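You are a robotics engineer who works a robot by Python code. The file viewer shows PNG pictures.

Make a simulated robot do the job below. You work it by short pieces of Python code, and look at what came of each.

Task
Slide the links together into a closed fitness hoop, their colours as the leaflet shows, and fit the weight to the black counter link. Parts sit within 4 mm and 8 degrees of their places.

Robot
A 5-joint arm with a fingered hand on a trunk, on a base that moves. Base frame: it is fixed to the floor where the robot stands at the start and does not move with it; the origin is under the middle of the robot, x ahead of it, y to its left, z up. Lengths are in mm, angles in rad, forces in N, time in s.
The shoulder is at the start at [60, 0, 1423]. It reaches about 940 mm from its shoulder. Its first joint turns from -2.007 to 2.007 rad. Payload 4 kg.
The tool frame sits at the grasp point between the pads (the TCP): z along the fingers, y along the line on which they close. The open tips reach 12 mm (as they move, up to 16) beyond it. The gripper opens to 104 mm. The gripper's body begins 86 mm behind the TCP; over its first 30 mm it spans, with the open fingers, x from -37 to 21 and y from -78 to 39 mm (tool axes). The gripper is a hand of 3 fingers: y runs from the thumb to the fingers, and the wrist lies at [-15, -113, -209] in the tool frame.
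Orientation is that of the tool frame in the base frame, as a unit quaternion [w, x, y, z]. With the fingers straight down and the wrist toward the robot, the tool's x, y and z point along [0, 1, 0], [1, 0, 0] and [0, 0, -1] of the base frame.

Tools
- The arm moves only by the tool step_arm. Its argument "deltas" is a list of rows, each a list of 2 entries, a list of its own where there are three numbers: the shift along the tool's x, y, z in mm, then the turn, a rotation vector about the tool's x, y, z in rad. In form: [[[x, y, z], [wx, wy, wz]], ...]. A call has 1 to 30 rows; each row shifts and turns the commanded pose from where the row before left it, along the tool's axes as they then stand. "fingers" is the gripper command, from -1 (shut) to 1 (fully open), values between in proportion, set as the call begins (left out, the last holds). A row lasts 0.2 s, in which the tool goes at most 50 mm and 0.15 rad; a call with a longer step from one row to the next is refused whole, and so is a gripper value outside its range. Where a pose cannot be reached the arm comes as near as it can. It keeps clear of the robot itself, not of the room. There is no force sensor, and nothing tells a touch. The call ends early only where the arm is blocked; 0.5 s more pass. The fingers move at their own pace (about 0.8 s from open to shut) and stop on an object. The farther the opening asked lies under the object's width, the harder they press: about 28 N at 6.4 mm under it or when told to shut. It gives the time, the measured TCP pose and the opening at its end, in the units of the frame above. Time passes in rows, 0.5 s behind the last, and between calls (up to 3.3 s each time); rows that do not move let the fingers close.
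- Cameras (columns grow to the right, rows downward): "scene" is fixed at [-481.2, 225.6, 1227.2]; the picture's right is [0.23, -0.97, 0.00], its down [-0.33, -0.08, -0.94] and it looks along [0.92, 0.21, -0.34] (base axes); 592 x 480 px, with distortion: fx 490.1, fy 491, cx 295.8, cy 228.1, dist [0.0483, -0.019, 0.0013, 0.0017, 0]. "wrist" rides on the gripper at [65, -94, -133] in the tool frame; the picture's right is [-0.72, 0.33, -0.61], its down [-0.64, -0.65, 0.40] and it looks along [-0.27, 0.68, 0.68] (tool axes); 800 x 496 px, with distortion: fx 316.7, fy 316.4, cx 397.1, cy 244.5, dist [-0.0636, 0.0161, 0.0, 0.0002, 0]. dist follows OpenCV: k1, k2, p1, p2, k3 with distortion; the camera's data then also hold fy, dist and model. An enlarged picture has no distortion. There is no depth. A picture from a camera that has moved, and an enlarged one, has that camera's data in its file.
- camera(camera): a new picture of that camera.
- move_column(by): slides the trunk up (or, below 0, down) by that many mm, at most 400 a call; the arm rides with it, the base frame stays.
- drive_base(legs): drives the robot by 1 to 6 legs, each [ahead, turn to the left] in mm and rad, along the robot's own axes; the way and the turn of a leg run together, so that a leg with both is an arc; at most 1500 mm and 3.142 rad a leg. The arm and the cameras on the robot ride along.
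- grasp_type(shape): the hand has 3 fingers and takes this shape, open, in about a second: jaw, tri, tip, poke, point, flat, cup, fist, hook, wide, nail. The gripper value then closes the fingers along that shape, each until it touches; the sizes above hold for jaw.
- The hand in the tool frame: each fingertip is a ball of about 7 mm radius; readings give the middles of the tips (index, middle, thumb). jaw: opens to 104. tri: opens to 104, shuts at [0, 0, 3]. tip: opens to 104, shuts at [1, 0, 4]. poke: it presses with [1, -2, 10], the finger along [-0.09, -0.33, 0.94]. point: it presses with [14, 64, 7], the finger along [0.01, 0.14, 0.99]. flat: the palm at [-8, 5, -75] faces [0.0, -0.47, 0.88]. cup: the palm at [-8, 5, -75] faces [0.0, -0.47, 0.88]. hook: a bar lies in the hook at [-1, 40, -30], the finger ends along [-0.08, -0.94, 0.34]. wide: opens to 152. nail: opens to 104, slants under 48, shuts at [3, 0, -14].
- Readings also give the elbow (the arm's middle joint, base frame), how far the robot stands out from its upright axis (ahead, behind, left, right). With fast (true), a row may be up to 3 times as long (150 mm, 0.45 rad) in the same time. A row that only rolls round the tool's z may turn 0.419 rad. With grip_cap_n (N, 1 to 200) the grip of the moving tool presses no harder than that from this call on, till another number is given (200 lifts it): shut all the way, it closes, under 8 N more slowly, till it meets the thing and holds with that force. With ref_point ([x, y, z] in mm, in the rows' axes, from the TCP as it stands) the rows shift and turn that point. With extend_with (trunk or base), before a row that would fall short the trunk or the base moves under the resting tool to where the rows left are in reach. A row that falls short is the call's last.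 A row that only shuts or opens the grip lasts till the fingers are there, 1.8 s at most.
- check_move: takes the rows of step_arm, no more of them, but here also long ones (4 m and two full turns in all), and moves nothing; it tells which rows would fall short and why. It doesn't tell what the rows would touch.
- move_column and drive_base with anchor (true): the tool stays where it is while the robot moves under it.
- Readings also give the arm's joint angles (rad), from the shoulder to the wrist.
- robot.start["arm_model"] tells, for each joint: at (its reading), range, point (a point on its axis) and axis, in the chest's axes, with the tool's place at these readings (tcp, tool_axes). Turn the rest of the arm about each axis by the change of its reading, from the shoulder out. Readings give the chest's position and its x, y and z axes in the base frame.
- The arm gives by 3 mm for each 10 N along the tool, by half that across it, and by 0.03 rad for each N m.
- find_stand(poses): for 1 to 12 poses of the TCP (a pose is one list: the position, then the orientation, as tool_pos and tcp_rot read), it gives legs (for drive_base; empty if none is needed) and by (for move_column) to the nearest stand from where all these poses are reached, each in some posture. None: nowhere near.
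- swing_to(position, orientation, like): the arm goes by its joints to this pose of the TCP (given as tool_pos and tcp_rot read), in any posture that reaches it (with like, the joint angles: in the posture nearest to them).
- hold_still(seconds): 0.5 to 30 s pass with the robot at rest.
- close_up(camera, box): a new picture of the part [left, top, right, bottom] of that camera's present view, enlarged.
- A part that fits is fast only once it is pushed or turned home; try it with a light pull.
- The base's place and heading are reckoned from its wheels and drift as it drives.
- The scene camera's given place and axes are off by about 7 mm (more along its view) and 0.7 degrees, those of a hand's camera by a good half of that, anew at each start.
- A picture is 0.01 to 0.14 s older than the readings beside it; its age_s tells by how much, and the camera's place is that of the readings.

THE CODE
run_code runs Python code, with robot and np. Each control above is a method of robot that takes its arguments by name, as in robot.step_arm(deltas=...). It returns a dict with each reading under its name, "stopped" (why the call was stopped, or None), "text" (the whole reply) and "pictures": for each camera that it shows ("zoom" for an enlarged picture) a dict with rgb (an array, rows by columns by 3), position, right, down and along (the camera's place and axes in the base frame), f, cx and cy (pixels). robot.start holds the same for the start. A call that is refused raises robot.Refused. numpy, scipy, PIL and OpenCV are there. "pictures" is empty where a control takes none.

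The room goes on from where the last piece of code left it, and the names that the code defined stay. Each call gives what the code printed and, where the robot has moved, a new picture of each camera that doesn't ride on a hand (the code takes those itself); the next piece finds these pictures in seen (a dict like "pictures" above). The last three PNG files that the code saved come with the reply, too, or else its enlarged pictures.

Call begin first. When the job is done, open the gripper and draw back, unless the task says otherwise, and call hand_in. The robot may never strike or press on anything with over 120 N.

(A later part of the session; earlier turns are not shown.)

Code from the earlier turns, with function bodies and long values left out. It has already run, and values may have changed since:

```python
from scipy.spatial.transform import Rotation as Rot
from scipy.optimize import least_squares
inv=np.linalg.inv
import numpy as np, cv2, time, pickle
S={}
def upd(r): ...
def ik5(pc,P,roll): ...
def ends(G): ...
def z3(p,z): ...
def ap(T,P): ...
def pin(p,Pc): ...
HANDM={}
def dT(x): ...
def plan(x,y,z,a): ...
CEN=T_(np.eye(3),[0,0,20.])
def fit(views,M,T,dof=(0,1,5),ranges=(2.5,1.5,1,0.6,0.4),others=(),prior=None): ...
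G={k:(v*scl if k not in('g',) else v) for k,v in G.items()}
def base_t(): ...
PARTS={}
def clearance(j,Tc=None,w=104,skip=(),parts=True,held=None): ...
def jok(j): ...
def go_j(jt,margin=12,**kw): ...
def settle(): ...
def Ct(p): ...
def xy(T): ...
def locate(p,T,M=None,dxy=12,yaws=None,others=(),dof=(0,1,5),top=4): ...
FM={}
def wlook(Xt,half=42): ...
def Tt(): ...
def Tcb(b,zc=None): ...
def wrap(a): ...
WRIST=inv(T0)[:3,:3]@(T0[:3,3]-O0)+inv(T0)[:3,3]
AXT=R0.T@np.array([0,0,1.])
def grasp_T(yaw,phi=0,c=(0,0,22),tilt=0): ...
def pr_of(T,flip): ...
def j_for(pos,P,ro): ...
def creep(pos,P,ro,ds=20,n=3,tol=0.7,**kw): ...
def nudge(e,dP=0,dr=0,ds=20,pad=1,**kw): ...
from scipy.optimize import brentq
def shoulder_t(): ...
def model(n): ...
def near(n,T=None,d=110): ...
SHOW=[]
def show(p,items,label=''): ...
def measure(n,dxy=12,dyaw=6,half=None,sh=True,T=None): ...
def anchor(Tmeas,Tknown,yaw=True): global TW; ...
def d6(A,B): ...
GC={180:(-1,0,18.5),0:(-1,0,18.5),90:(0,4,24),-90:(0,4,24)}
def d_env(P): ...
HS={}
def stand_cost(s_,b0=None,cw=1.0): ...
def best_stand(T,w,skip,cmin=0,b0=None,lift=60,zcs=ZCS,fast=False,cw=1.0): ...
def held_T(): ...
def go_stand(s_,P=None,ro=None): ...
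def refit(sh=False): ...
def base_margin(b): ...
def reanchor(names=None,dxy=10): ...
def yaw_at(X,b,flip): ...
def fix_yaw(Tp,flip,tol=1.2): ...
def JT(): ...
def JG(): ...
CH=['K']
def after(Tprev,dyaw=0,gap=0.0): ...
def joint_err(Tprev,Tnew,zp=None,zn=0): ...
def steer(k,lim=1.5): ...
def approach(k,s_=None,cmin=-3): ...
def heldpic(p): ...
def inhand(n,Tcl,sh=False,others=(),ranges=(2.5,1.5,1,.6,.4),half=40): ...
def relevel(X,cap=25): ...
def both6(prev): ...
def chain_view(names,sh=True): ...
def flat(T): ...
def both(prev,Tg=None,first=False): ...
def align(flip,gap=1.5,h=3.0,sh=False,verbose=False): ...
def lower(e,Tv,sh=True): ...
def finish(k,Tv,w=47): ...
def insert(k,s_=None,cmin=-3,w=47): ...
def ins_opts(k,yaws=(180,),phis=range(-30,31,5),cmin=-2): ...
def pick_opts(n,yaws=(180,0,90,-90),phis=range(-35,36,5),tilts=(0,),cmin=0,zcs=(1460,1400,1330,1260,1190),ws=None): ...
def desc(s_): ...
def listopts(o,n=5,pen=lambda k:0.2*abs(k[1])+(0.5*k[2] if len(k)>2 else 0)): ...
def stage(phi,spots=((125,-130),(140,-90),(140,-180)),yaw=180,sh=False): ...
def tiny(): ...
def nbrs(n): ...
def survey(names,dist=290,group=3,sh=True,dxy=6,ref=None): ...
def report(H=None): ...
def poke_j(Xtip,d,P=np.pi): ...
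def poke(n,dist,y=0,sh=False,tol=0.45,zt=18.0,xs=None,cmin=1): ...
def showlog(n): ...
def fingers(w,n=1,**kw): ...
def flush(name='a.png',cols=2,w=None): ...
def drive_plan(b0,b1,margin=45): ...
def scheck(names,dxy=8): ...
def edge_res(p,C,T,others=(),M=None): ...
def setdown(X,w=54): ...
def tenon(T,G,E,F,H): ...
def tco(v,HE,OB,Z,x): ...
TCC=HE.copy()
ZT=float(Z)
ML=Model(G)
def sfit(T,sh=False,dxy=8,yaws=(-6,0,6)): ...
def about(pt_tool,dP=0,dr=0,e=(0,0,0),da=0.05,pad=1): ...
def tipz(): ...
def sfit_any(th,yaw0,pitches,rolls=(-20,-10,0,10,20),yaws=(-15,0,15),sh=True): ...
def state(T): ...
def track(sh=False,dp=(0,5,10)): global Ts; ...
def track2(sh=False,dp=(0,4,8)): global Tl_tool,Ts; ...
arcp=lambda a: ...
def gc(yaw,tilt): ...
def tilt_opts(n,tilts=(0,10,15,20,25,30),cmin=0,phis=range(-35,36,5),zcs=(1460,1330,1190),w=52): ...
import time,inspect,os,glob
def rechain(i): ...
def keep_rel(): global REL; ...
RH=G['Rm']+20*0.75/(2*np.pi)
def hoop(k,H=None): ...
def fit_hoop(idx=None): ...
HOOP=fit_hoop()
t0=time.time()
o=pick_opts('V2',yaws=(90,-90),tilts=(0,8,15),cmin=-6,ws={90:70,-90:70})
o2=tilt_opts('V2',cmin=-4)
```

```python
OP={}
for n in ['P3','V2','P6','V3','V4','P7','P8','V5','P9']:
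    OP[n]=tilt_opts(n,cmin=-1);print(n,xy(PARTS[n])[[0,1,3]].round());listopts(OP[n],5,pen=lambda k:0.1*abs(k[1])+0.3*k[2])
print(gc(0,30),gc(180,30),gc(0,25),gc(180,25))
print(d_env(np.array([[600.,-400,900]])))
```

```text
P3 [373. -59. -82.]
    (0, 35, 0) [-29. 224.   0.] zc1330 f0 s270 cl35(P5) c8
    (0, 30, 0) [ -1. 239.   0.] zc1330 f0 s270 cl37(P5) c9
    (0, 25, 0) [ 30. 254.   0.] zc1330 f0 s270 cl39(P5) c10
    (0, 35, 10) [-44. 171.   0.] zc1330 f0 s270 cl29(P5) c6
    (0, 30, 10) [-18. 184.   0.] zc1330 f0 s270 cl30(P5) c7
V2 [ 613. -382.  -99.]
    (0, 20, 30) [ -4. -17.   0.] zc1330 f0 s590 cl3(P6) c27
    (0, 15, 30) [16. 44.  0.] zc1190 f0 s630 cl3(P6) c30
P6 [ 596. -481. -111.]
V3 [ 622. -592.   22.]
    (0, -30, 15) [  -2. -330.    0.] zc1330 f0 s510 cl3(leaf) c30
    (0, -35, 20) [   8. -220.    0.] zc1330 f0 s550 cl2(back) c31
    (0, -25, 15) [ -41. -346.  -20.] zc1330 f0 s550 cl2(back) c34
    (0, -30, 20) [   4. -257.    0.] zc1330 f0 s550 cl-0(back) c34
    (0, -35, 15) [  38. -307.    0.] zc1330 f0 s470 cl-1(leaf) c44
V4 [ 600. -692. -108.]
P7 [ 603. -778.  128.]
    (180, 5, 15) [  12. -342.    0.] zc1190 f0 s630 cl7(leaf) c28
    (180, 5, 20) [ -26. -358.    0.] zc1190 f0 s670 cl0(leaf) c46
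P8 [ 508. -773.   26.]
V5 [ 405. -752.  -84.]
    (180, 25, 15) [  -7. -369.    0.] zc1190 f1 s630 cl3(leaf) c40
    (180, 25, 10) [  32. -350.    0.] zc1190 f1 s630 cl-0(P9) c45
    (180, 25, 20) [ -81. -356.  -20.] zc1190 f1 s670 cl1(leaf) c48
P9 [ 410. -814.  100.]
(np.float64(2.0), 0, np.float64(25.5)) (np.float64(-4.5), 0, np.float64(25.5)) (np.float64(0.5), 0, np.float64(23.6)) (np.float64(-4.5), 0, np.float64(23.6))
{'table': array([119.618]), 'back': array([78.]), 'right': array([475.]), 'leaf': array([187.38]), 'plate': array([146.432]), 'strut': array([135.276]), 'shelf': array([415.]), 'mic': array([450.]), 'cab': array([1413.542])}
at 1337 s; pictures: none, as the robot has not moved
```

```python
src='''
def gcc(yaw,tilt):
    y=wrap(yaw)
    if abs(abs(y)-90)<40: return (-2.6,5,24)
    return gc(0 if abs(y)<90 else 180,tilt)
def stand_grid(ys=range(-370,260,45),xs=(36,0,-50,-110),hs=(0,-20,-40,20,40)):
    out=[]
    for y in ys:
        for h in hs:
            if h<0 and y>-300 or h>0 and y<100: continue
            for x in xs:
                b=np.array([x,y,h],float)
                while base_margin(b)<16 and b[0]>x-70: b[0]-=6
                if base_margin(b)>=16: out.append(b)
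    return out
def try_stand(Tp,b,yaw,tilt,w,skip,zcs=(1460,1400,1330,1260,1190),c=None,lift=50,cmin=-6):
    c=gcc(yaw,tilt) if c is None else c
    Sh=b[:2]+60*np.array([np.cos(np.radians(b[2])),np.sin(np.radians(b[2]))]);out=[]
    def f(phi):
        T=Tp@grasp_T(yaw,phi,c,tilt);a=T[:3,:3]@AXT;v=ap(T,WRIST[None])[0][:2]-Sh
        return a[0]*v[1]-a[1]*v[0]
    try: phi=brentq(f,-38,38,xtol=1e-3)
    except ValueError: return out
    T=Tp@grasp_T(yaw,phi,c,tilt);a=T[:3,:3]@AXT;v=ap(T,WRIST[None])[0][:2]-Sh;flip=int(a[:2]@v<0);P,ro,az=pr_of(T,flip)
    if abs(ro)>2.93 or abs(wrap(np.degrees(az)-b[2]))>88: return out
    for zc in zcs:
        Tc=Tcb(b,zc);pc=ap(inv(Tc),T[None,:3,3])[0];j=ik5(pc,P,ro)
        if not(jok(j) and j[3]>0.4): continue
        j2=ik5(pc+[0,0,lift],P,ro)
        if not jok(j2): continue
        cl=clearance(j,Tc,w=w,skip=skip+('table',))
        if cl[0]<cmin: continue
        cl=min(cl,clearance(j2,Tc,w=w,skip=skip+('table',)))
        if cl[0]<cmin: continue
        s_=dict(b=b,j=j,s=np.linalg.norm(v),cl=cl,P=P,ro=ro,flip=flip,az=np.degrees(az),zc=zc,yaw=yaw,phi=phi,tilt=tilt,c=c,w=w);s_['cost']=stand_cost(s_);out.append(s_)
    return out
def opts2(n,yaws=(0,180),dys=(0,),tilts=(0,8,15,22,28),w=None,skip=(),bs=None,T=None,**kw):
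    bs=stand_grid() if bs is None else bs;o={};T=PARTS[n] if T is None else T
    for y0 in yaws:
        for dy in dys:
            for tilt in tilts:
                ww=w or (70 if abs(y0)==90 else 52+0.25*abs(dy));l=[]
                for b in bs: l+=try_stand(T,b,y0+dy,tilt,ww,(n,)+tuple(skip),**kw)
                if l: o[y0+dy,tilt]=min(l,key=lambda s:s['cost']+0.15*abs(s['phi']))
    return o
def list2(o,n=6,pen=lambda k:0.3*abs(k[1])+0.4*abs(wrap(k[0]*4)/4)):
    for k in sorted(o,key=lambda k:o[k]['cost']+pen(k))[:n]: print('   ',k,'phi %.0f'%o[k]['phi'],desc(o[k]),'j3 %.2f'%o[k]['j'][3])
'''
open('lib18.py','w').write(src);exec(src)
print(len(stand_grid()))
t0=time.time()
for n in ['V2','P6','V3','V4','P7','P8','V5','P9']:
    OP[n]=opts2(n,dys=(0,-15,15));print(n,xy(PARTS[n])[[0,1,3]].round(),round(time.time()-t0));list2(OP[n],6)
```

```text
92
V2 [ 613. -382.  -99.] 2
    (165, 28) phi -28 [ -12. -370.  -20.] zc1400 f0 s488 cl18(leaf) c18 j3 1.22
    (15, 28) phi 14 [  0. -55.   0.] zc1330 f0 s588 cl4(P6) c26 j3 0.90
    (15, 22) phi 18 [36. 35.  0.] zc1330 f0 s588 cl7(P6) c29 j3 0.87
    (0, 28) phi 19 [36. 35.  0.] zc1330 f0 s589 cl5(P6) c34 j3 0.87
P6 [ 596. -481. -111.] 4
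    (165, 28) phi -26 [ -50. -370.    0.] zc1400 f0 s522 cl4(V2) c34 j3 1.05
    (15, 28) phi 16 [ 36. -55.   0.] zc1260 f0 s595 cl4(leaf) c35 j3 1.06
V3 [ 622. -592.   22.] 8
    (0, 15) phi -31 [   0. -325.    0.] zc1330 f0 s508 cl2(leaf) c32 j3 1.29
    (0, 22) phi -33 [   0. -190.    0.] zc1330 f0 s582 cl-0(back) c34 j3 0.87
    (15, 28) phi -31 [   0. -280.    0.] zc1330 f0 s551 cl5(back) c26 j3 1.11
    (-15, 8) phi -22 [   0. -325.    0.] zc1400 f0 s512 cl-1(back) c36 j3 1.03
    (15, 22) phi -29 [ -50. -370.  -20.] zc1330 f0 s554 cl8(back) c32 j3 1.09
    (165, 28) phi -8 [   0. -325.    0.] zc1260 f1 s627 cl4(back) c32 j3 0.85
V4 [ 600. -692. -108.] 10
    (15, 28) phi 15 [  36. -280.    0.] zc1330 f0 s594 cl1(P7) c42 j3 0.85
P7 [ 603. -778.  128.] 14
    (180, 15) phi 5 [  36. -370.    0.] zc1330 f0 s593 cl18(leaf) c18 j3 0.85
    (180, 22) phi 4 [  36. -370.    0.] zc1260 f0 s624 cl23(back) c19 j3 0.87
    (165, 22) phi 9 [  36. -370.    0.] zc1260 f0 s609 cl21(back) c18 j3 0.97
    (195, 15) phi -1 [   0. -370.    0.] zc1260 f0 s627 cl14(back) c25 j3 0.82
    (180, 28) phi 2 [  36. -370.    0.] zc1190 f0 s650 cl11(back) c32 j3 0.82
    (165, 15) phi 13 [  36. -370.    0.] zc1330 f0 s575 cl8(leaf) c31 j3 0.96
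P8 [ 508. -773.   26.] 15
V5 [ 405. -752.  -84.] 25
    (180, 15) phi 21 [   0. -325.    0.] zc1190 f1 s646 cl3(leaf) c36 j3 0.79
    (165, 22) phi 28 [   0. -325.    0.] zc1190 f1 s655 cl10(P9) c28 j3 0.68
    (165, 28) phi 21 [ -50. -325.  -20.] zc1190 f1 s643 cl9(leaf) c26 j3 0.85
    (0, 0) phi 31 [-110. -280.    0.] zc1400 f0 s489 cl-6(leaf) c41 j3 0.97
    (0, 8) phi 25 [-110. -280.    0.] zc1400 f0 s522 cl-6(P9) c41 j3 0.89
    (15, 0) phi 14 [-110. -235.    0.] zc1330 f0 s558 cl-6(P9) c41 j3 0.98
P9 [ 410. -814.  100.] 32
    (180, 0) phi 16 [   0. -280.    0.] zc1400 f0 s508 cl-4(V5) c39 j3 0.99
    (180, 8) phi 12 [   0. -235.    0.] zc1330 f0 s580 cl-4(right) c40 j3 0.89
    (195, 0) phi 12 [-110. -325.    0.] zc1330 f0 s547 cl-3(V5) c39 j3 1.06
    (165, 8) phi 24 [   0. -235.    0.] zc1330 f0 s552 cl-2(V5) c37 j3 1.02
    (195, 8) phi 3 [   0. -235.    0.] zc1260 f0 s594 cl-3(right) c40 j3 1.04
    (165, 15) phi 25 [ -50. -325.    0.] zc1400 f0 s520 cl-6(right) c42 j3 0.96
at 1337 s; pictures: none, as the robot has not moved
```

```python
o=opts2('P3',tilts=(22,28),bs=stand_grid(xs=(36,0,-50,-110,-160)));list2(o,8)
print(base_t(),S['chest position'])
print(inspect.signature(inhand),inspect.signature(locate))
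# fingertip geometry in the link frame
for yaw,tilt in ((180,22),(180,28),(0,22),(0,28)):
    Tg=grasp_T(yaw,0,gcc(yaw,tilt),tilt)
    for w in (52,36):
        h=w/2+7;print(yaw,tilt,w,ap(Tg,np.array([[6,h,3.3],[-11,h,4],[0,-h-1,2.3]])).round(1).tolist())
```

```text
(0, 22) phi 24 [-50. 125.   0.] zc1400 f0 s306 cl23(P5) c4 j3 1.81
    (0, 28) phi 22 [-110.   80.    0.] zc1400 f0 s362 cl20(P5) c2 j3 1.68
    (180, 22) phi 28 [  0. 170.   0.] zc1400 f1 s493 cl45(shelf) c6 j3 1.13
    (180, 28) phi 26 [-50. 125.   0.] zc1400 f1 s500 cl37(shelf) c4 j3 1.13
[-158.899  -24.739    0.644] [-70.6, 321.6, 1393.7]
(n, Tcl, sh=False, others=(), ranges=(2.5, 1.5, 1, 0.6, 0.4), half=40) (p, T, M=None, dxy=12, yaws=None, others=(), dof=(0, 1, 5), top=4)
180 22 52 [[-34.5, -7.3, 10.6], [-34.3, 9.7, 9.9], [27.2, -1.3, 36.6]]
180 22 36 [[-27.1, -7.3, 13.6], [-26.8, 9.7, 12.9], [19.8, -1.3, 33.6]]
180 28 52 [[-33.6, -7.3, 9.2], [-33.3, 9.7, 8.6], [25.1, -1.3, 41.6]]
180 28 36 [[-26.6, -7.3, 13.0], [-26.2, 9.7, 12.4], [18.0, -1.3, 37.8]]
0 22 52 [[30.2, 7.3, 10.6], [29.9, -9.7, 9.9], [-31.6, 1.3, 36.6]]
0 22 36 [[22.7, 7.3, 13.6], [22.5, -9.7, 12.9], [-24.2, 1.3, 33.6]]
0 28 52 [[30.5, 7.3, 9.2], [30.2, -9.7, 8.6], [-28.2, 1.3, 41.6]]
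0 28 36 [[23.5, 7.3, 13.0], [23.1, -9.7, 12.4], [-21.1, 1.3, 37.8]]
at 1337 s; pictures: none, as the robot has not moved
```

```python
src='''
def gc2(yaw,tilt,phi,w):
    y=abs(wrap(yaw))
    if abs(y-90)<40: return (-2.6,5,max(24,8.5+(w/2+7)*abs(np.sin(np.radians(tilt)))+9*abs(np.sin(np.radians(phi)))))
    s=np.sin(np.radians(tilt));z=max(19.6,8.0+(w/2+7)*abs(s)+9*abs(np.sin(np.radians(phi)))*np.cos(np.radians(tilt)))
    f=min(1,abs(tilt)/22)
    return (-2.6-1.0*f if y>90 else -2.6+2.6*f,0,z)
def pick2(n,s_,cap=13,lift=60,cmin=-3,go=True,hover=55,sh=True,qmin=0.35,skip=(),w=None,stop=False,c=None):
    yaw,tilt,flip=s_['yaw'],s_['tilt'],s_['flip'];w=w or s_['w'];c=gc2(yaw,tilt,s_['phi'],w) if c is None else c
    dy=wrap(yaw*4)/4
    if go:
        print('pick',n,(yaw,round(s_['phi']),tilt),desc(s_));fingers(w);go_stand(s_,s_['P'],s_['ro'])
    else: fingers(w)
    def pose():
        Sh=shoulder_t()[:2]
        def f(phi):
            T=PARTS[n]@grasp_T(yaw,phi,c,tilt);a=T[:3,:3]@AXT;v=ap(T,WRIST[None])[0][:2]-Sh
            return a[0]*v[1]-a[1]*v[0]
        ph=brentq(f,-48,48);T=PARTS[n]@grasp_T(yaw,ph,c,tilt);a=T[:3,:3]@AXT;v=ap(T,WRIST[None])[0][:2]-Sh
        P,ro,az=pr_of(T,int(a[:2]@v<0))
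        return ph,T,P,float(np.clip(ro,-2.97,2.97))
    ph,T,P,ro=pose()
    go_j(j_for(T[:3,3]+[0,0,hover],P,ro),margin=8);settle()
    T2,q,p=measure(n,sh=False,dxy=14);e=xy(T2)-xy(PARTS[n]);e[3]=wrap(e[3]);print(' seen off by',e[[0,1,3]].round(1),q['q'])
    if q['q']<qmin: show(p,[(model(n),T2)],n+' ?');raise RuntimeError('part not found')
    anchor(T2,PARTS[n],yaw=abs(e[3])<1.0)
    if abs(e[3])>=1.0: PARTS[n]=PARTS[n]@plan(0,0,0,np.radians(e[3]))
    ph,T,P,ro=pose()
    cl=min(clearance(j_for(T[:3,3]+[0,0,dz],P,ro),w=w,skip=(n,'table')+skip) for dz in (0,15,30));print(' phi %.1f'%ph,'clear',cl)
    if cl[0]<cmin: raise RuntimeError('too near')
    creep(T[:3,3]+[0,0,33],P,ro,n=1)
    T2,q,p=measure(n,dxy=4,dyaw=0,sh=False)
    if q['q']<qmin*0.8: show(p,[(model(n),T2)],n+' ?');raise RuntimeError('part not found')
    T2,q=fit([(p,Ct(p))],model(n),T2,dof=(0,1,2,5),ranges=(1,.6,.4),others=near(n));d=T2[:3,3]-PARTS[n][:3,3];d[2]=np.clip(d[2],-1.5,1.5)
    creep(T[:3,3]+d,P,ro,ds=8,n=2,tol=1.2)
    T2,q,p=measure(n,dxy=4,dyaw=3,sh=sh)
    if q['q']<qmin*0.8: show(p,[(model(n),T2)],n+' ?');raise RuntimeError('part not between the fingers')
    if stop: return
    fingers(0,grip_cap_n=cap)
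    T3,q,p=measure(n,dxy=6,dyaw=6+3*np.ceil(abs(dy)/6),sh=False,T=T2@plan(0,0,0,np.radians(dy/2)));T3,q=fit([(p,Ct(p))],model(n),T3,dof=range(6))
    print(' closed',S['grip_width'],'moved',d6(T2,T3).round(1),q['q'])
    if sh or q['q']<0.4: show(p,[(model(n),T3)],n+' closed')
    if S['grip_width']<20: raise RuntimeError('empty grip')
    Tcl=inv(Ct(p))@T3;HS.update(n=n,Tcl=Tcl,w=w,last=PARTS.pop(n))
    if q['q']<0.3: raise RuntimeError('lost sight on closing')
    for dz in ([8,lift-8] if lift>12 else [lift]):
        nudge([0,0,dz],ds=5 if dz<12 else 15)
        Tcl2,q,p=inhand(n,Tcl,False);HS['Tcl']=Tcl2;sl=d6(Tcl,Tcl2);print(' lifted',S['grip_width'],'slip',sl.round(1),q['q'])
        if q['q']<0.3 or np.abs(sl[3:]).max()>6: show(p,[(model(n),Ct(p)@Tcl2)],n+' slipped');raise RuntimeError('slipped or lost sight of the held part')
'''
open('lib19.py','w').write(src);exec(src)
o=opts2('P3',yaws=(180,),tilts=(25,),bs=stand_grid(xs=(36,0,-50,-110,-160)),w=50);list2(o,8)
pick2('P3',o[180,25],lift=8)
print(xy(Tt()@held_T()),Rot.from_matrix((Tt()@held_T())[:3,:3]).as_euler('ZYX',degrees=True))
refit(sh=True)
flush()
```

```text
(180, 25) phi 22 [  0. 170.   0.] zc1400 f1 s467 cl48(shelf) c6 j3 1.30
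pick P3 (180, 22, 25) [  0. 170.   0.] zc1400 f1 s467 cl48(shelf) c6
base [ -2.74  169.838  -0.226] asked [  0. 170.   0.] margin 58
 seen off by [-7.8  1.8 -0.1] 0.87
 phi 21.1 clear (49.25449756121884, 'shelf')
 closed 36.4 moved [ 3.  -0.2  1.   0.8 -4.1 -0.5] 0.87
 lifted 32.2 slip [ 0.7  0.4 11.3 -1.3  3.1 -1.4] 0.55
[374.32  -63.845 799.631 -83.332] [-83.332  -0.951  -0.401]
at 1370 s; pictures: scene, a.png
```

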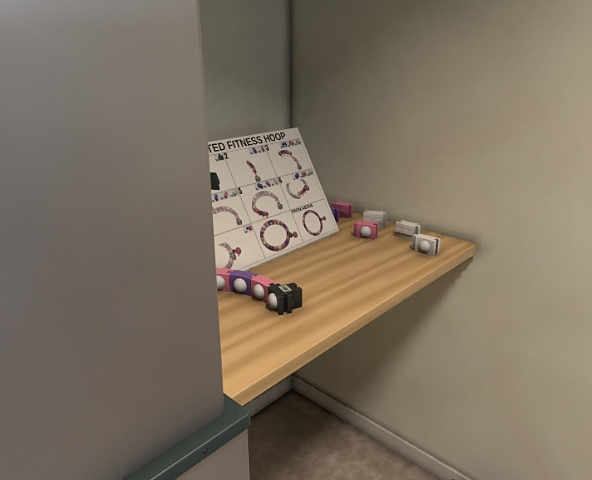

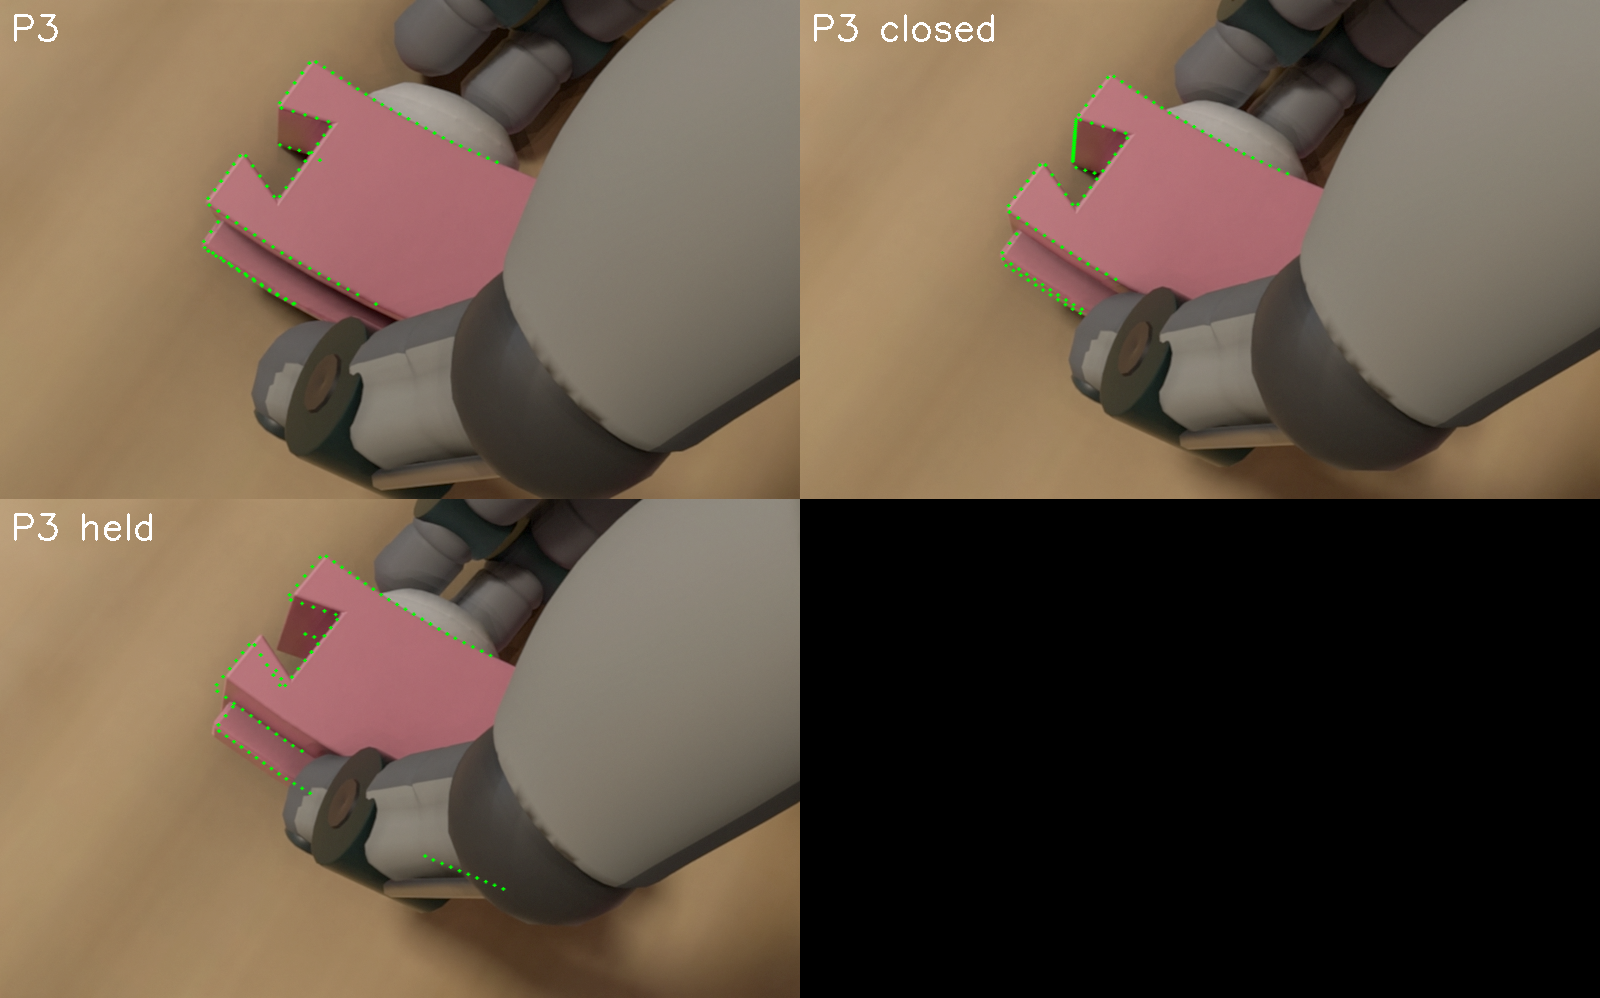

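```python
src='''
def refit_wide(Tcl0=None,rys=range(-30,31,6),rxs=(0,),sh=True,dzs=(0,)):
    n=HS['n'];Tcl0=HS['Tcl'] if Tcl0 is None else Tcl0;C=Tt()@TCC
    p=wlook((C@Tcl0)[:3,3]+[0,0,20],48);hp=heldpic(p);best=[]
    for ry in rys:
        for rx in rxs:
            for dz in dzs:
                Tg=Tcl0@CEN@dT(np.r_[0,0,dz,np.radians(rx),np.radians(ry),0])@inv(CEN)
                T,q=fit([(hp,np.eye(4))],model(n),Tg,dof=range(6),ranges=(4,3,2.5,1.5,1,.6,.4));best.append((q['q'],T,ry,q))
    best.sort(key=lambda z:-z[0]);T=best[0][1];HS['Tcl']=T;Th=Tt()@held_T()
    if sh: show(p,[(model(n),Ct(p)@T)],n+' refit')
    print(' refit',[(b[0],b[2]) for b in best[:4]],'pos',Th[:3,3].round(1),'ZYX',Rot.from_matrix(Th[:3,:3]).as_euler('ZYX',degrees=True).round(1))
    return best[0][3]
'''
open('lib20.py','w').write(src);exec(src)
Tg0=inv(Tt()@TCC)@plan(0,0,9,0)@HS['last']
refit_wide(Tg0)
print(S['grip_width'])
Th=Tt()@held_T()
h=S['grip_width']/2+7
print(ap(inv(Th)@Tt(),np.array([[6,h,3.3],[-11,h,4],[0,-h-1,2.3]])).round(1))
flush()
```

```text
refit [(0.9, 0), (0.89, 18), (0.8, -6), (0.8, 6)] pos [372.1 -52.9 784. ] ZYX [-83.7  11.4  -1.1]
32.2
[[-21.1  -8.7  16. ]
 [-17.6   7.1  10.7]
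 [ 17.4  -1.6  43.1]]
at 1370 s; pictures: a.png
```

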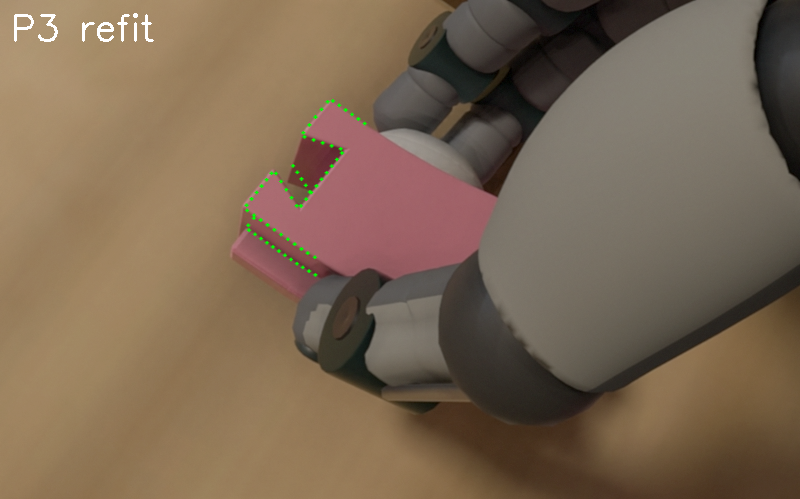

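```python
print(HANDM.keys(), FM if not isinstance(FM,dict) else FM.keys())
C=Tt()@TCC
p=wlook((C@Tg0)[:3,3]+[0,0,20],44);print(p['hand'],heldpic(p)['hand'])
res_=[]
for ry in range(-30,11,5):
    for dx in (-3,0,3):
        Tg=Tg0@CEN@dT(np.r_[dx,0,0,0,np.radians(ry),0])@inv(CEN)
        T,q=fit([(p,np.eye(4))],ML,Tg,dof=range(6),ranges=(4,3,2.5,1.5,1,.6,.4));Th=C@T
        res_.append((q['n'],q['q'],ry,T,Th[:3,3].round(1),Rot.from_matrix(Th[:3,:3]).as_euler('ZYX',degrees=True).round(1)))
res_.sort(key=lambda z:-z[0])
for r in res_[:8]: print(r[:3],r[4:])
show(p,[(ML,Ct(p)@res_[0][3])],'best');SHOW.append(cv2.resize(p['rgb'],(800,499)))
flush()
```

```text
dict_keys(['open', 104, 85, 70, 58, 48, 39, 26, 'T104', 'T85', 'T70', 'T58', 'T48', 'T39', 'T26', 2, 'T2', 6, 'T6']) dict_keys([104, 85, 70, 58, 48, 39, 26, 6])
26 T26
(109, 0.42, -25) (array([369.4, -61.4, 785.1]), array([-82.5, -13. ,  -8.7]))
(108, 0.42, -30) (array([369.3, -61.4, 784.5]), array([-82.5, -13.1,  -8.8]))
(108, 0.42, -20) (array([369.4, -61.4, 785.4]), array([-82.5, -13. ,  -8.7]))
(108, 0.41, -10) (array([369.5, -61.3, 785.9]), array([-82.5, -12.8,  -8.7]))
(107, 0.42, -15) (array([369.4, -61.4, 784.7]), array([-82.5, -13.1,  -8.8]))
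(103, 0.35, 10) (array([370.3, -54.2, 789.7]), array([-86.3,  23.4,  -3.1]))
(102, 0.7, -10) (array([374.1, -66. , 789.4]), array([-84.1,  -7.9,  -0.7]))
(99, 0.75, -20) (array([374.2, -65.8, 789.6]), array([-83.4,  -7.8,  -0.5]))
at 1370 s; pictures: a.png
```

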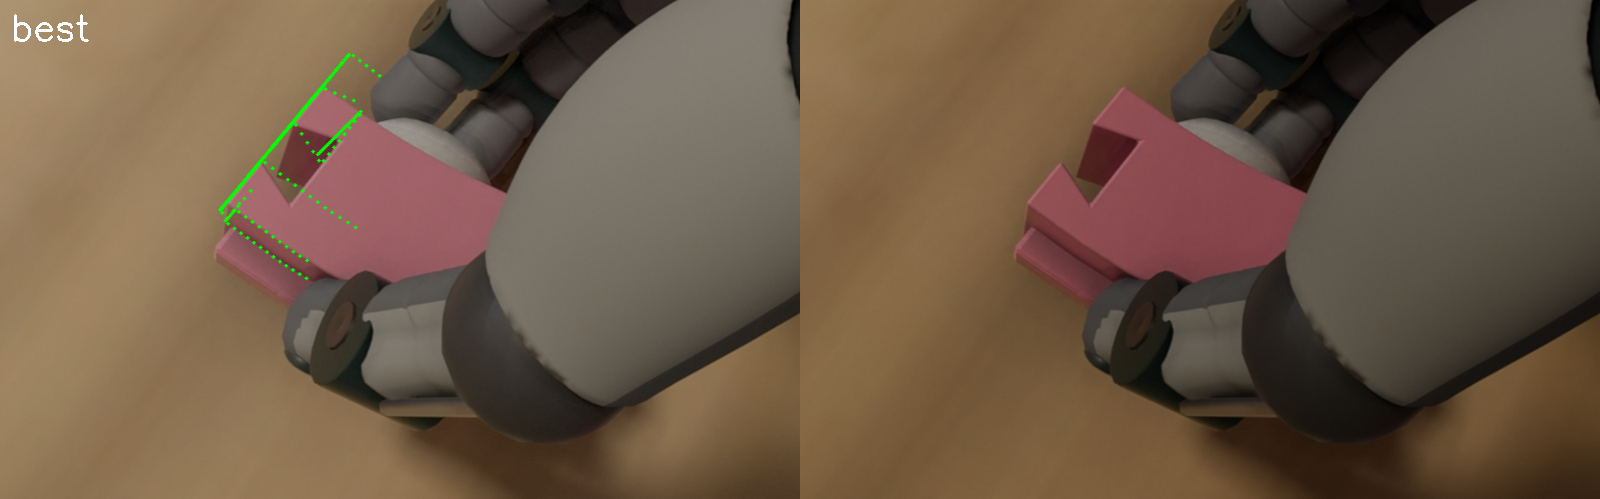

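```python
C_,Tf_,Grf_=ends(G);H=G['H']
P3d=np.array([z3(Grf_(-G['ti'],G['g']),H),z3(Grf_(-G['gm'],G['g']),H),z3(Grf_(-G['gb'],G['gd']),H),z3(Grf_(G['gb'],G['gd']),H),z3(Grf_(G['gm'],G['g']),H),z3(Grf_(G['to'],G['g']),H),z3(Grf_(-G['gm'],G['g']),0)])
uv=np.array([(323,88),(294,125),(341,141),(291,205),(260,164),(228,202),(277,178)],float)*[p['rgb'].shape[1]/800,p['rgb'].shape[0]/499]
Ccam=inv(C)@Ct(p)
def r_(x): return (pin(p,ap(Tg0@CEN@dT(x)@inv(CEN),P3d))-uv).ravel()
sol=least_squares(r_,np.zeros(6));T=Tg0@CEN@dT(sol.x)@inv(CEN);print(sol.fun.round(1));Th=C@T
print(Th[:3,3].round(1),Rot.from_matrix(Th[:3,:3]).as_euler('ZYX',degrees=True).round(1))
p['hand']=39
T2,q=fit([(p,np.eye(4))],ML,T,dof=range(6),ranges=(1,.6,.4));Th=C@T2;print(q,Th[:3,3].round(1),Rot.from_matrix(Th[:3,:3]).as_euler('ZYX',degrees=True).round(1))
show(p,[(ML,Ct(p)@T)],'pnp');show(p,[(ML,Ct(p)@T2)],'fit');flush()
print(np.abs(Ct(p)-C).max())
```

```text
[ 0.8 -0.4 -1.4  0.3 -0.7  0.5 -0.8 -0.2  2.2 -2.  -0.1  1.6  0.   0.1]
[374.2 -65.5 787.3] [-83.4  -7.8  -0.7]
{'q': 0.89, 'rms': 0.087, 'n': 111} [374.2 -65.8 789.7] [-83.6  -7.7  -0.6]
0.17897466625117886
at 1370 s; pictures: a.png
```

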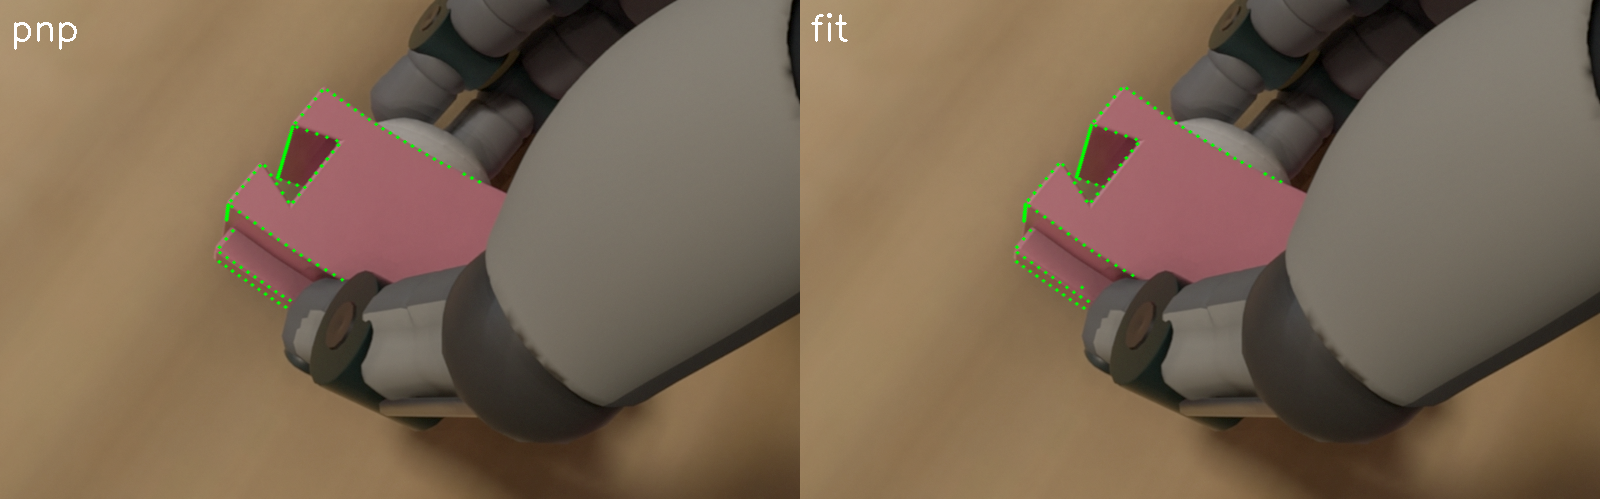

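```python
HS['Tcl']=T2
_heldpic=heldpic
def heldpic(p):
    p=dict(p)
    if 29<S['grip_width']<36: p['hand']=39
    return _heldpic(p)
upd(robot.hold_still(seconds=4))
d,q=refit();print(S['grip_width'],d.round(1),q)
NAMES=['K']+[('P' if k%2 else 'V' if k%4==2 else 'W')+'_%d'%k for k in range(1,20)]
keepP=dict(PARTS);keepC=list(CH)
try:
    for k in range(6,20):
        ok=[]
        for phi in range(-35,36,5):
            s_=best_stand(hoop(k)@grasp_T(180,phi,GC[180]),46,(CH[-1],'K') if k==19 else (CH[-1],),cmin=0,fast=True,b0=np.array([-50,-100,0.]))
            if s_: ok.append((phi,round(s_['cost'])))
        print(k,hoop(k)[:2,3].round(),ok)
        PARTS[NAMES[k]]=hoop(k);CH.append(NAMES[k])
finally:
    PARTS.clear();PARTS.update(keepP);CH[:]=keepC
flush()
```

```text
32.1 [-0.   0.3  0.1  0.2 -0.4  1.2] {'q': 0.9, 'rms': 0.085, 'n': 116}
6 [ 360. -135.] [(-30, 18), (-25, 3), (-20, 2), (-15, 2), (-10, 1), (10, 2), (15, 3), (20, 3), (25, 4), (30, 20)]
7 [352. -84.] [(-35, 2), (-30, 2), (-25, 1), (-20, 1), (-15, 1), (-10, 0), (10, 3), (15, 4), (20, 4), (25, 7), (30, 13)]
8 [328. -38.] [(-35, 1), (-30, 1), (-25, 0), (-20, 1), (-15, 1), (-10, 1), (10, 5), (15, 9)]
9 [292.  -1.] [(-35, 0), (-30, 1), (-25, 1), (-20, 1), (-15, 2), (-10, 2)]
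10 [245.  23.] [(-35, 1), (-30, 1), (-25, 2), (-20, 2), (-15, 3), (-10, 4), (30, 19), (35, 18)]
11 [194.  31.] [(-35, 2), (-30, 2), (-25, 3), (-20, 5), (-15, 7), (10, 19), (15, 17), (20, 15), (25, 14), (30, 14), (35, 14)]
12 [142.  23.] [(-35, 5), (-30, 7), (-25, 12), (-10, 24), (-5, 17), (0, 16), (5, 14), (10, 13), (15, 12), (20, 12), (25, 11), (30, 11), (35, 10)]
13 [96. -1.] [(-30, 22), (-25, 17), (-20, 17), (-15, 16), (-10, 14), (-5, 12), (0, 12), (5, 11), (10, 10), (15, 9), (20, 9), (25, 9), (30, 10), (35, 10)]
14 [ 59. -38.] [(-35, 16), (-30, 15), (-25, 13), (-20, 12), (-15, 11), (-10, 10), (-5, 9), (0, 8), (5, 9), (10, 9), (15, 10), (20, 10), (25, 11), (30, 11), (35, 12)]
15 [ 36. -84.] [(-35, 11), (-30, 10), (-25, 10), (-20, 9), (-15, 8), (-10, 9), (-5, 9), (0, 10), (5, 10), (10, 10), (15, 11), (20, 11), (25, 11), (30, 11), (35, 12)]
16 [  28. -136.] [(-35, 9), (-30, 9), (-25, 10), (-20, 10), (-15, 10), (-10, 10), (-5, 10), (0, 10), (5, 10), (10, 11), (15, 11), (20, 11), (25, 11), (30, 12), (35, 13)]
17 [  36. -187.] [(-35, 11), (-30, 11), (-25, 11), (-20, 10), (-15, 10), (-10, 10), (-5, 10), (0, 10), (5, 10), (10, 12), (15, 14), (20, 15), (25, 17), (30, 24)]
18 [  60. -234.] [(-35, 11), (-30, 11), (-25, 11), (-20, 10), (-15, 10), (-10, 11), (-5, 13), (0, 15), (5, 16), (10, 25)]
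19 [  96. -270.] [(-35, 11), (-30, 12), (-25, 15), (-20, 16), (-15, 17), (-10, 23), (-5, 31)]
at 1374 s; pictures: scene, a.png
```

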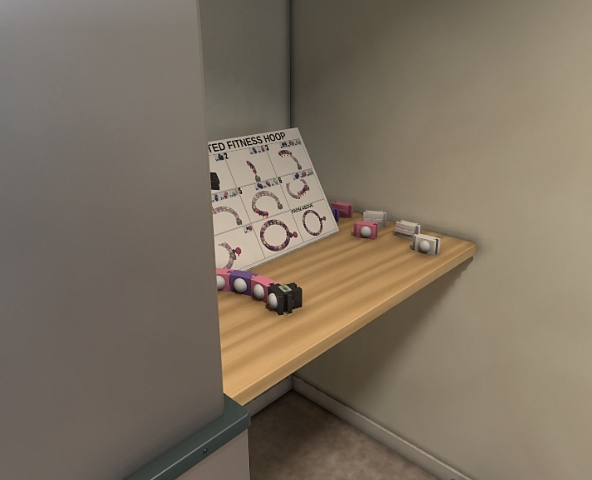

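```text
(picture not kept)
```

```python
nudge([0,0,50],ds=15)
d,q=refit();print(S['grip_width'],d.round(1),q)
stage(-18,spots=((235,-100),(225,-80)),sh=True)
flush()
```

```text
32.5 [-0.  -0.3  0.1  0.3 -0.4 -0.7] {'q': 0.91, 'rms': 0.099, 'n': 122}
stage at [225. -80. -30.] [-17. -69.   0.] zc1400 f1 s270 cl97(P5) c5 [ -4. 127.   0.] zc1400 f1 s390 cl79(P5) c1
place stand [-17. -69.   0.] zc 1400 flip 1 s 270 clear (97.38619828313426, 'P5')
base [-18.938 -73.804  -0.51 ] asked [-17.455 -69.358   0.   ] margin 73
 anchored on K [ 5.1 -0.8  0.1] 0.77
 yaw off by 2.5
 released P3 [223.4 -80.6 -28.3] shift [-1.1 -0.3  0.1] 0.85
at 1398 s; pictures: scene, a.png
```

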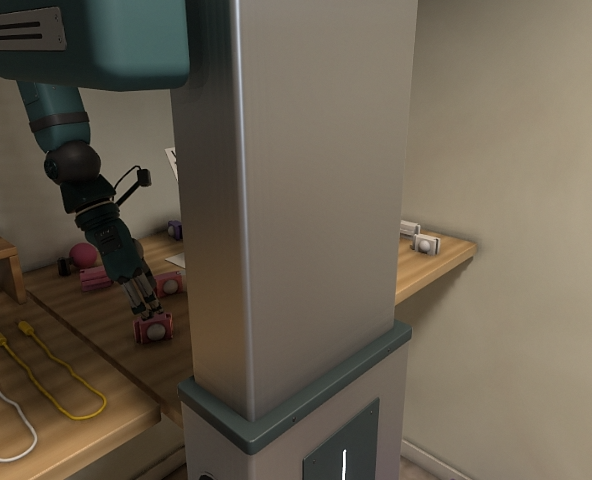

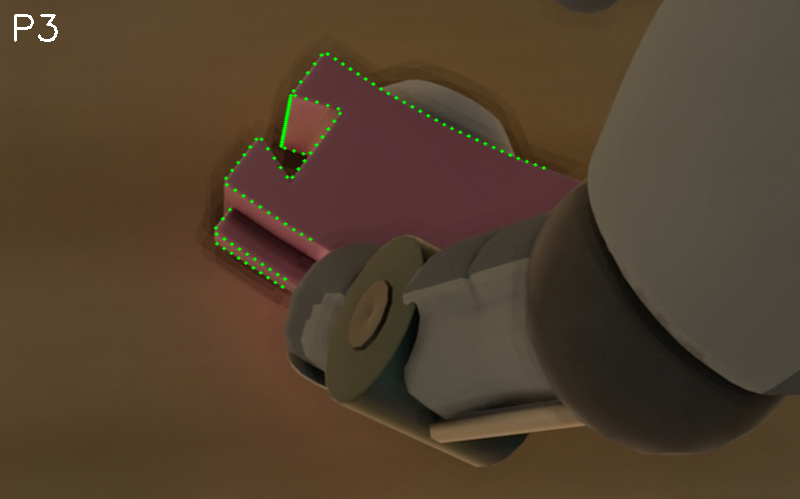

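```python
def gcc(yaw,tilt): return gc2(yaw,tilt,20,52)
bs=stand_grid(ys=range(-370,200,30))
o=opts2('V2',dys=(0,-8,-15,-22,8,15,22),tilts=(10,15,20,24,28),bs=bs,cmin=-2);list2(o,16)
print(base_margin([-12,-370,-20]), base_margin([0,-370,0]))
```

```text
(158, 28) phi -24 [ -50. -340.    0.] zc1400 f0 s535 cl25(leaf) c6 j3 0.98
    (165, 28) phi -28 [ -12. -370.  -20.] zc1400 f0 s487 cl18(leaf) c16 j3 1.22
    (22, 24) phi 15 [  0. -40.   0.] zc1330 f0 s587 cl8(P6) c17 j3 0.90
    (8, 28) phi 19 [  0. -40.   0.] zc1330 f0 s578 cl5(P6) c22 j3 0.96
    (15, 24) phi 20 [  0. -40.   0.] zc1330 f0 s568 cl5(P6) c21 j3 1.01
    (22, 28) phi 11 [  0. -70.   0.] zc1330 f0 s593 cl7(back) c18 j3 0.88
    (15, 28) phi 15 [  0. -70.   0.] zc1330 f0 s577 cl5(P6) c21 j3 0.98
    (0, 28) phi 21 [36. 20.  0.] zc1330 f0 s575 cl6(P6) c28 j3 0.98
    (22, 20) phi 16 [36. 20.  0.] zc1330 f0 s581 cl10(P6) c23 j3 0.93
    (8, 24) phi 21 [36. 20.  0.] zc1330 f0 s569 cl6(P6) c29 j3 1.00
    (158, 24) phi -28 [ -12. -370.  -20.] zc1400 f0 s481 cl12(leaf) c26 j3 1.24
    (15, 20) phi 21 [36. 20.  0.] zc1330 f0 s564 cl4(leaf) c33 j3 1.02
16.020844479191382 22
at 1398 s; pictures: none, as the robot has not moved
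```

```python
bs2=stand_grid(ys=range(-340,200,30),xs=(20,-20,-60,-110,-160))
l=[]
for b in bs2: l+=try_stand(PARTS['P3'],b,15,24,56,('P3',),zcs=(1400,))
l=[s for s in l if abs(s['phi']-19)<3 and s['cl'][0]>10];l.sort(key=lambda s:s['cost'])
for s in l[:3]: print(round(s['phi']),desc(s))
pick2('P3',l[0],lift=8)
Th=Tt()@held_T();print(Th[:3,3].round(1),Rot.from_matrix(Th[:3,:3]).as_euler('ZYX',degrees=True).round(1))
upd(robot.hold_still(seconds=3))
d,q=refit(sh=True);print(S['grip_width'],d.round(1),q)
flush()
```

```text
16 [-110. -280.    0.] zc1400 f0 s270 cl64(P5) c5
19 [-110. -310.    0.] zc1400 f0 s278 cl64(P5) c5
16 [-160. -310.    0.] zc1400 f0 s328 cl64(P5) c6
pick P3 (15, 16, 24) [-110. -280.    0.] zc1400 f0 s270 cl64(P5) c5
base [-123.204 -276.269   -0.185] asked [-110. -280.    0.] margin 116
 seen off by [-0.5 -2.1  0.1] 0.87
 phi 15.0 clear (64.2552503837739, 'P5')
 closed 37.3 moved [-2.1 -0.5 -2.5 -0.   0.7  1.3] 0.87
 lifted 27.9 slip [  2.   -0.5  -7.4 -11.5  -3.6  -0.9] 0.31
Traceback (most recent call last):
  File "code134", line 6, in <module>
    pick2('P3',l[0],lift=8)
    ~~~~~^^^^^^^^^^^^^^^^^^
RuntimeError: slipped or lost sight of the held part
at 1422 s; pictures: scene, 1444_zoom.png, 1446_zoom.png, 1448_zoom.png
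```

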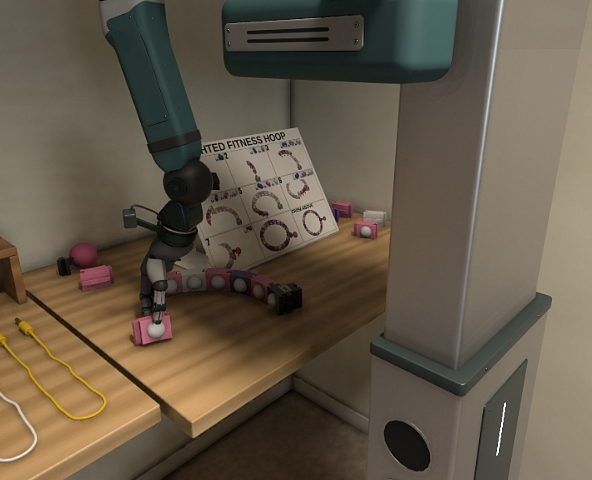

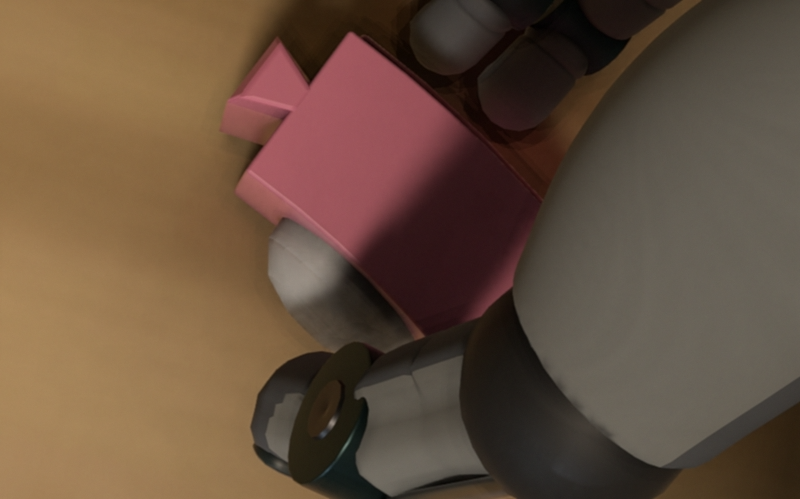

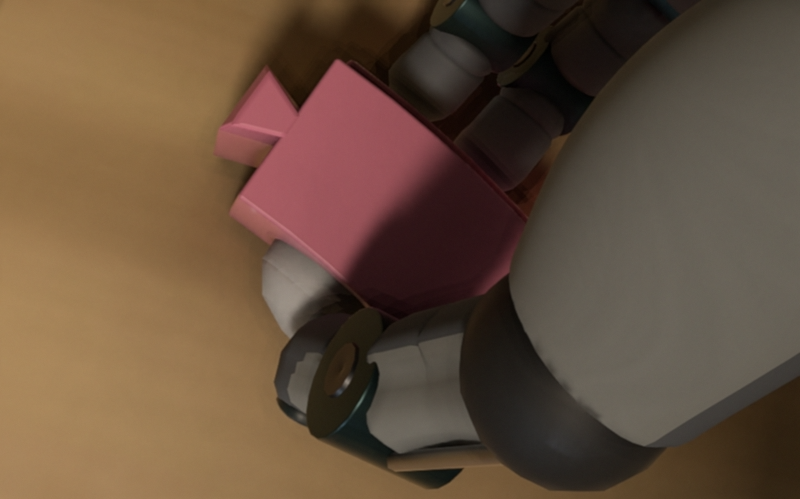

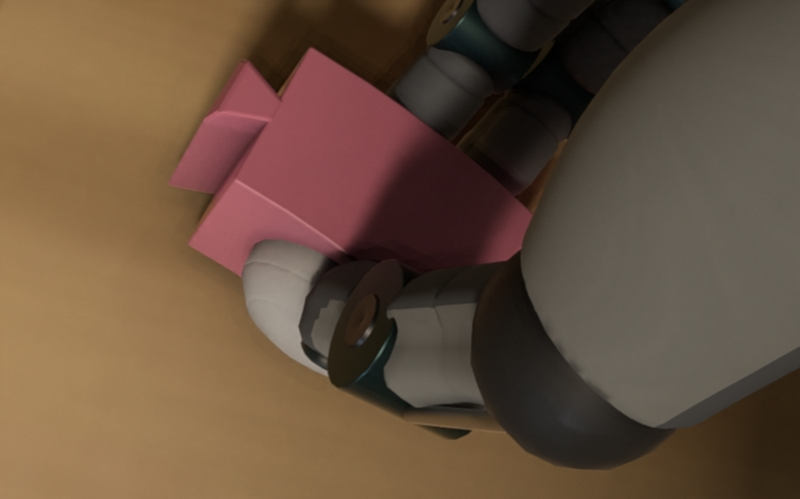

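```python
src='''
def refit_wide(Tcl0=None,rys=range(-24,25,8),rzs=(0,),rxs=(0,),sh=True,hand=None,zs=6):
    n=HS['n'];Tcl0=HS['Tcl'] if Tcl0 is None else Tcl0;C=Tt()@TCC
    p=wlook((C@Tcl0)[:3,3]+[0,0,20],46);p['hand']=hand or (39 if 27<S['grip_width']<40 else p['hand']);best=[]
    for ry in rys:
        for rz in rzs:
          for rx in rxs:
            Tg=Tcl0@CEN@dT(np.r_[0,0,0,np.radians(rx),np.radians(ry),np.radians(rz)])@inv(CEN)
            T,q=fit([(p,np.eye(4))],model(n),Tg,dof=(0,1,3,4,5),ranges=(5,4,3,2))
            T,q=fit([(p,np.eye(4))],model(n),T,dof=range(6),ranges=(1.5,1,.6,.4))
            dz=np.linalg.norm((T@CEN)[:3,3]-(Tcl0@CEN)[:3,3])
            best.append((q['q']*np.sqrt(q['n'])*np.exp(-0.5*(max(0,dz-zs)/zs)**2),T,q))
    best.sort(key=lambda z:-z[0]);T=best[0][1];HS['Tcl']=T;Th=Tt()@held_T()
    if sh: show(p,[(model(n),Ct(p)@T)],n+' refit')
    print(' refit',[(b[2]['q'],b[2]['n']) for b in best[:4]],'pos',Th[:3,3].round(1),'ZYX',Rot.from_matrix(Th[:3,:3]).as_euler('ZYX',degrees=True).round(1))
    return best[0][2]
'''
open('lib20.py','w').write(src);exec(src)
SHOW.clear()
upd(robot.hold_still(seconds=2));print(S['grip_width'])
Tg0=inv(Tt()@TCC)@plan(0,0,6,0)@HS['last']
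refit_wide(Tg0,rys=range(0,31,6),rzs=(0,8,15))
Th=Tt()@held_T();h=S['grip_width']/2+7
print(ap(inv(Th)@Tt(),np.array([[6,h,3.3],[-11,h,4],[0,-h-1,2.3]])).round(1))
flush()
```

```text
25.6
 refit [(0.81, 162), (0.81, 162), (0.81, 160), (0.8, 161)] pos [214.7 -75.1 783. ] ZYX [-20.2  17.2   0.4]
[[ 20.9   6.6  33.4]
 [ 22.1  -9.8  29. ]
 [-18.6  -3.7  37.9]]
at 1424 s; pictures: scene, a.png
```

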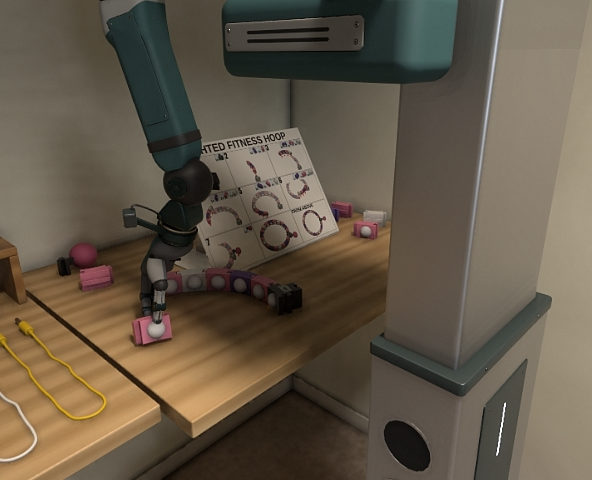

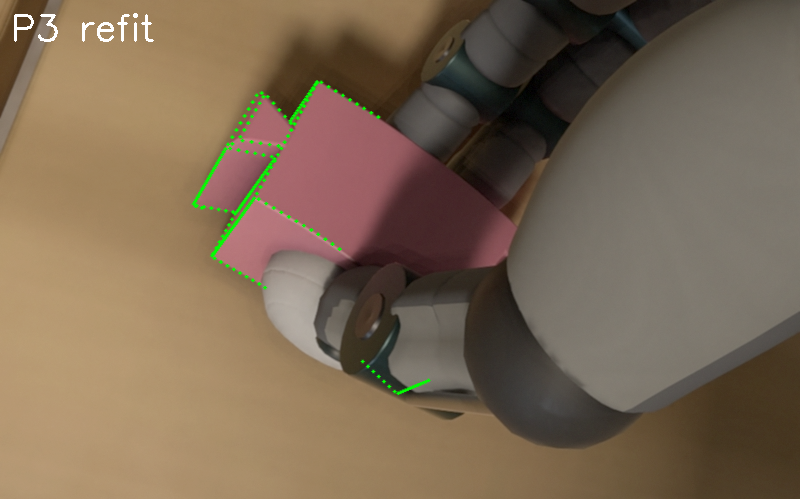

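```python
Tl=HS['last'].copy()
for w in (29,33,37,42,48,56):
    upd(robot.step_arm(deltas=[[[0,0,0],[0,0,0]]],fingers=w/52-1,grip_cap_n=13 if w<40 else 200));print(w,S['grip_width'],end='; ')
HS.clear();PARTS['P3']=flat(Tl@plan(-3,0,0,np.radians(7)))
nudge([0,0,55],ds=12)
T2,q,p=measure('P3',dxy=10,dyaw=12);print(xy(T2),q);PARTS['P3']=T2
flush()
```

```text
29 30.4; 33 33.5; 37 36.1; 42 39.9; 48 45.6; 56 54.6; [217.861 -76.977 780.382 -17.765] {'q': 0.86, 'rms': 0.116, 'n': 177}
at 1430 s; pictures: scene, a.png
```

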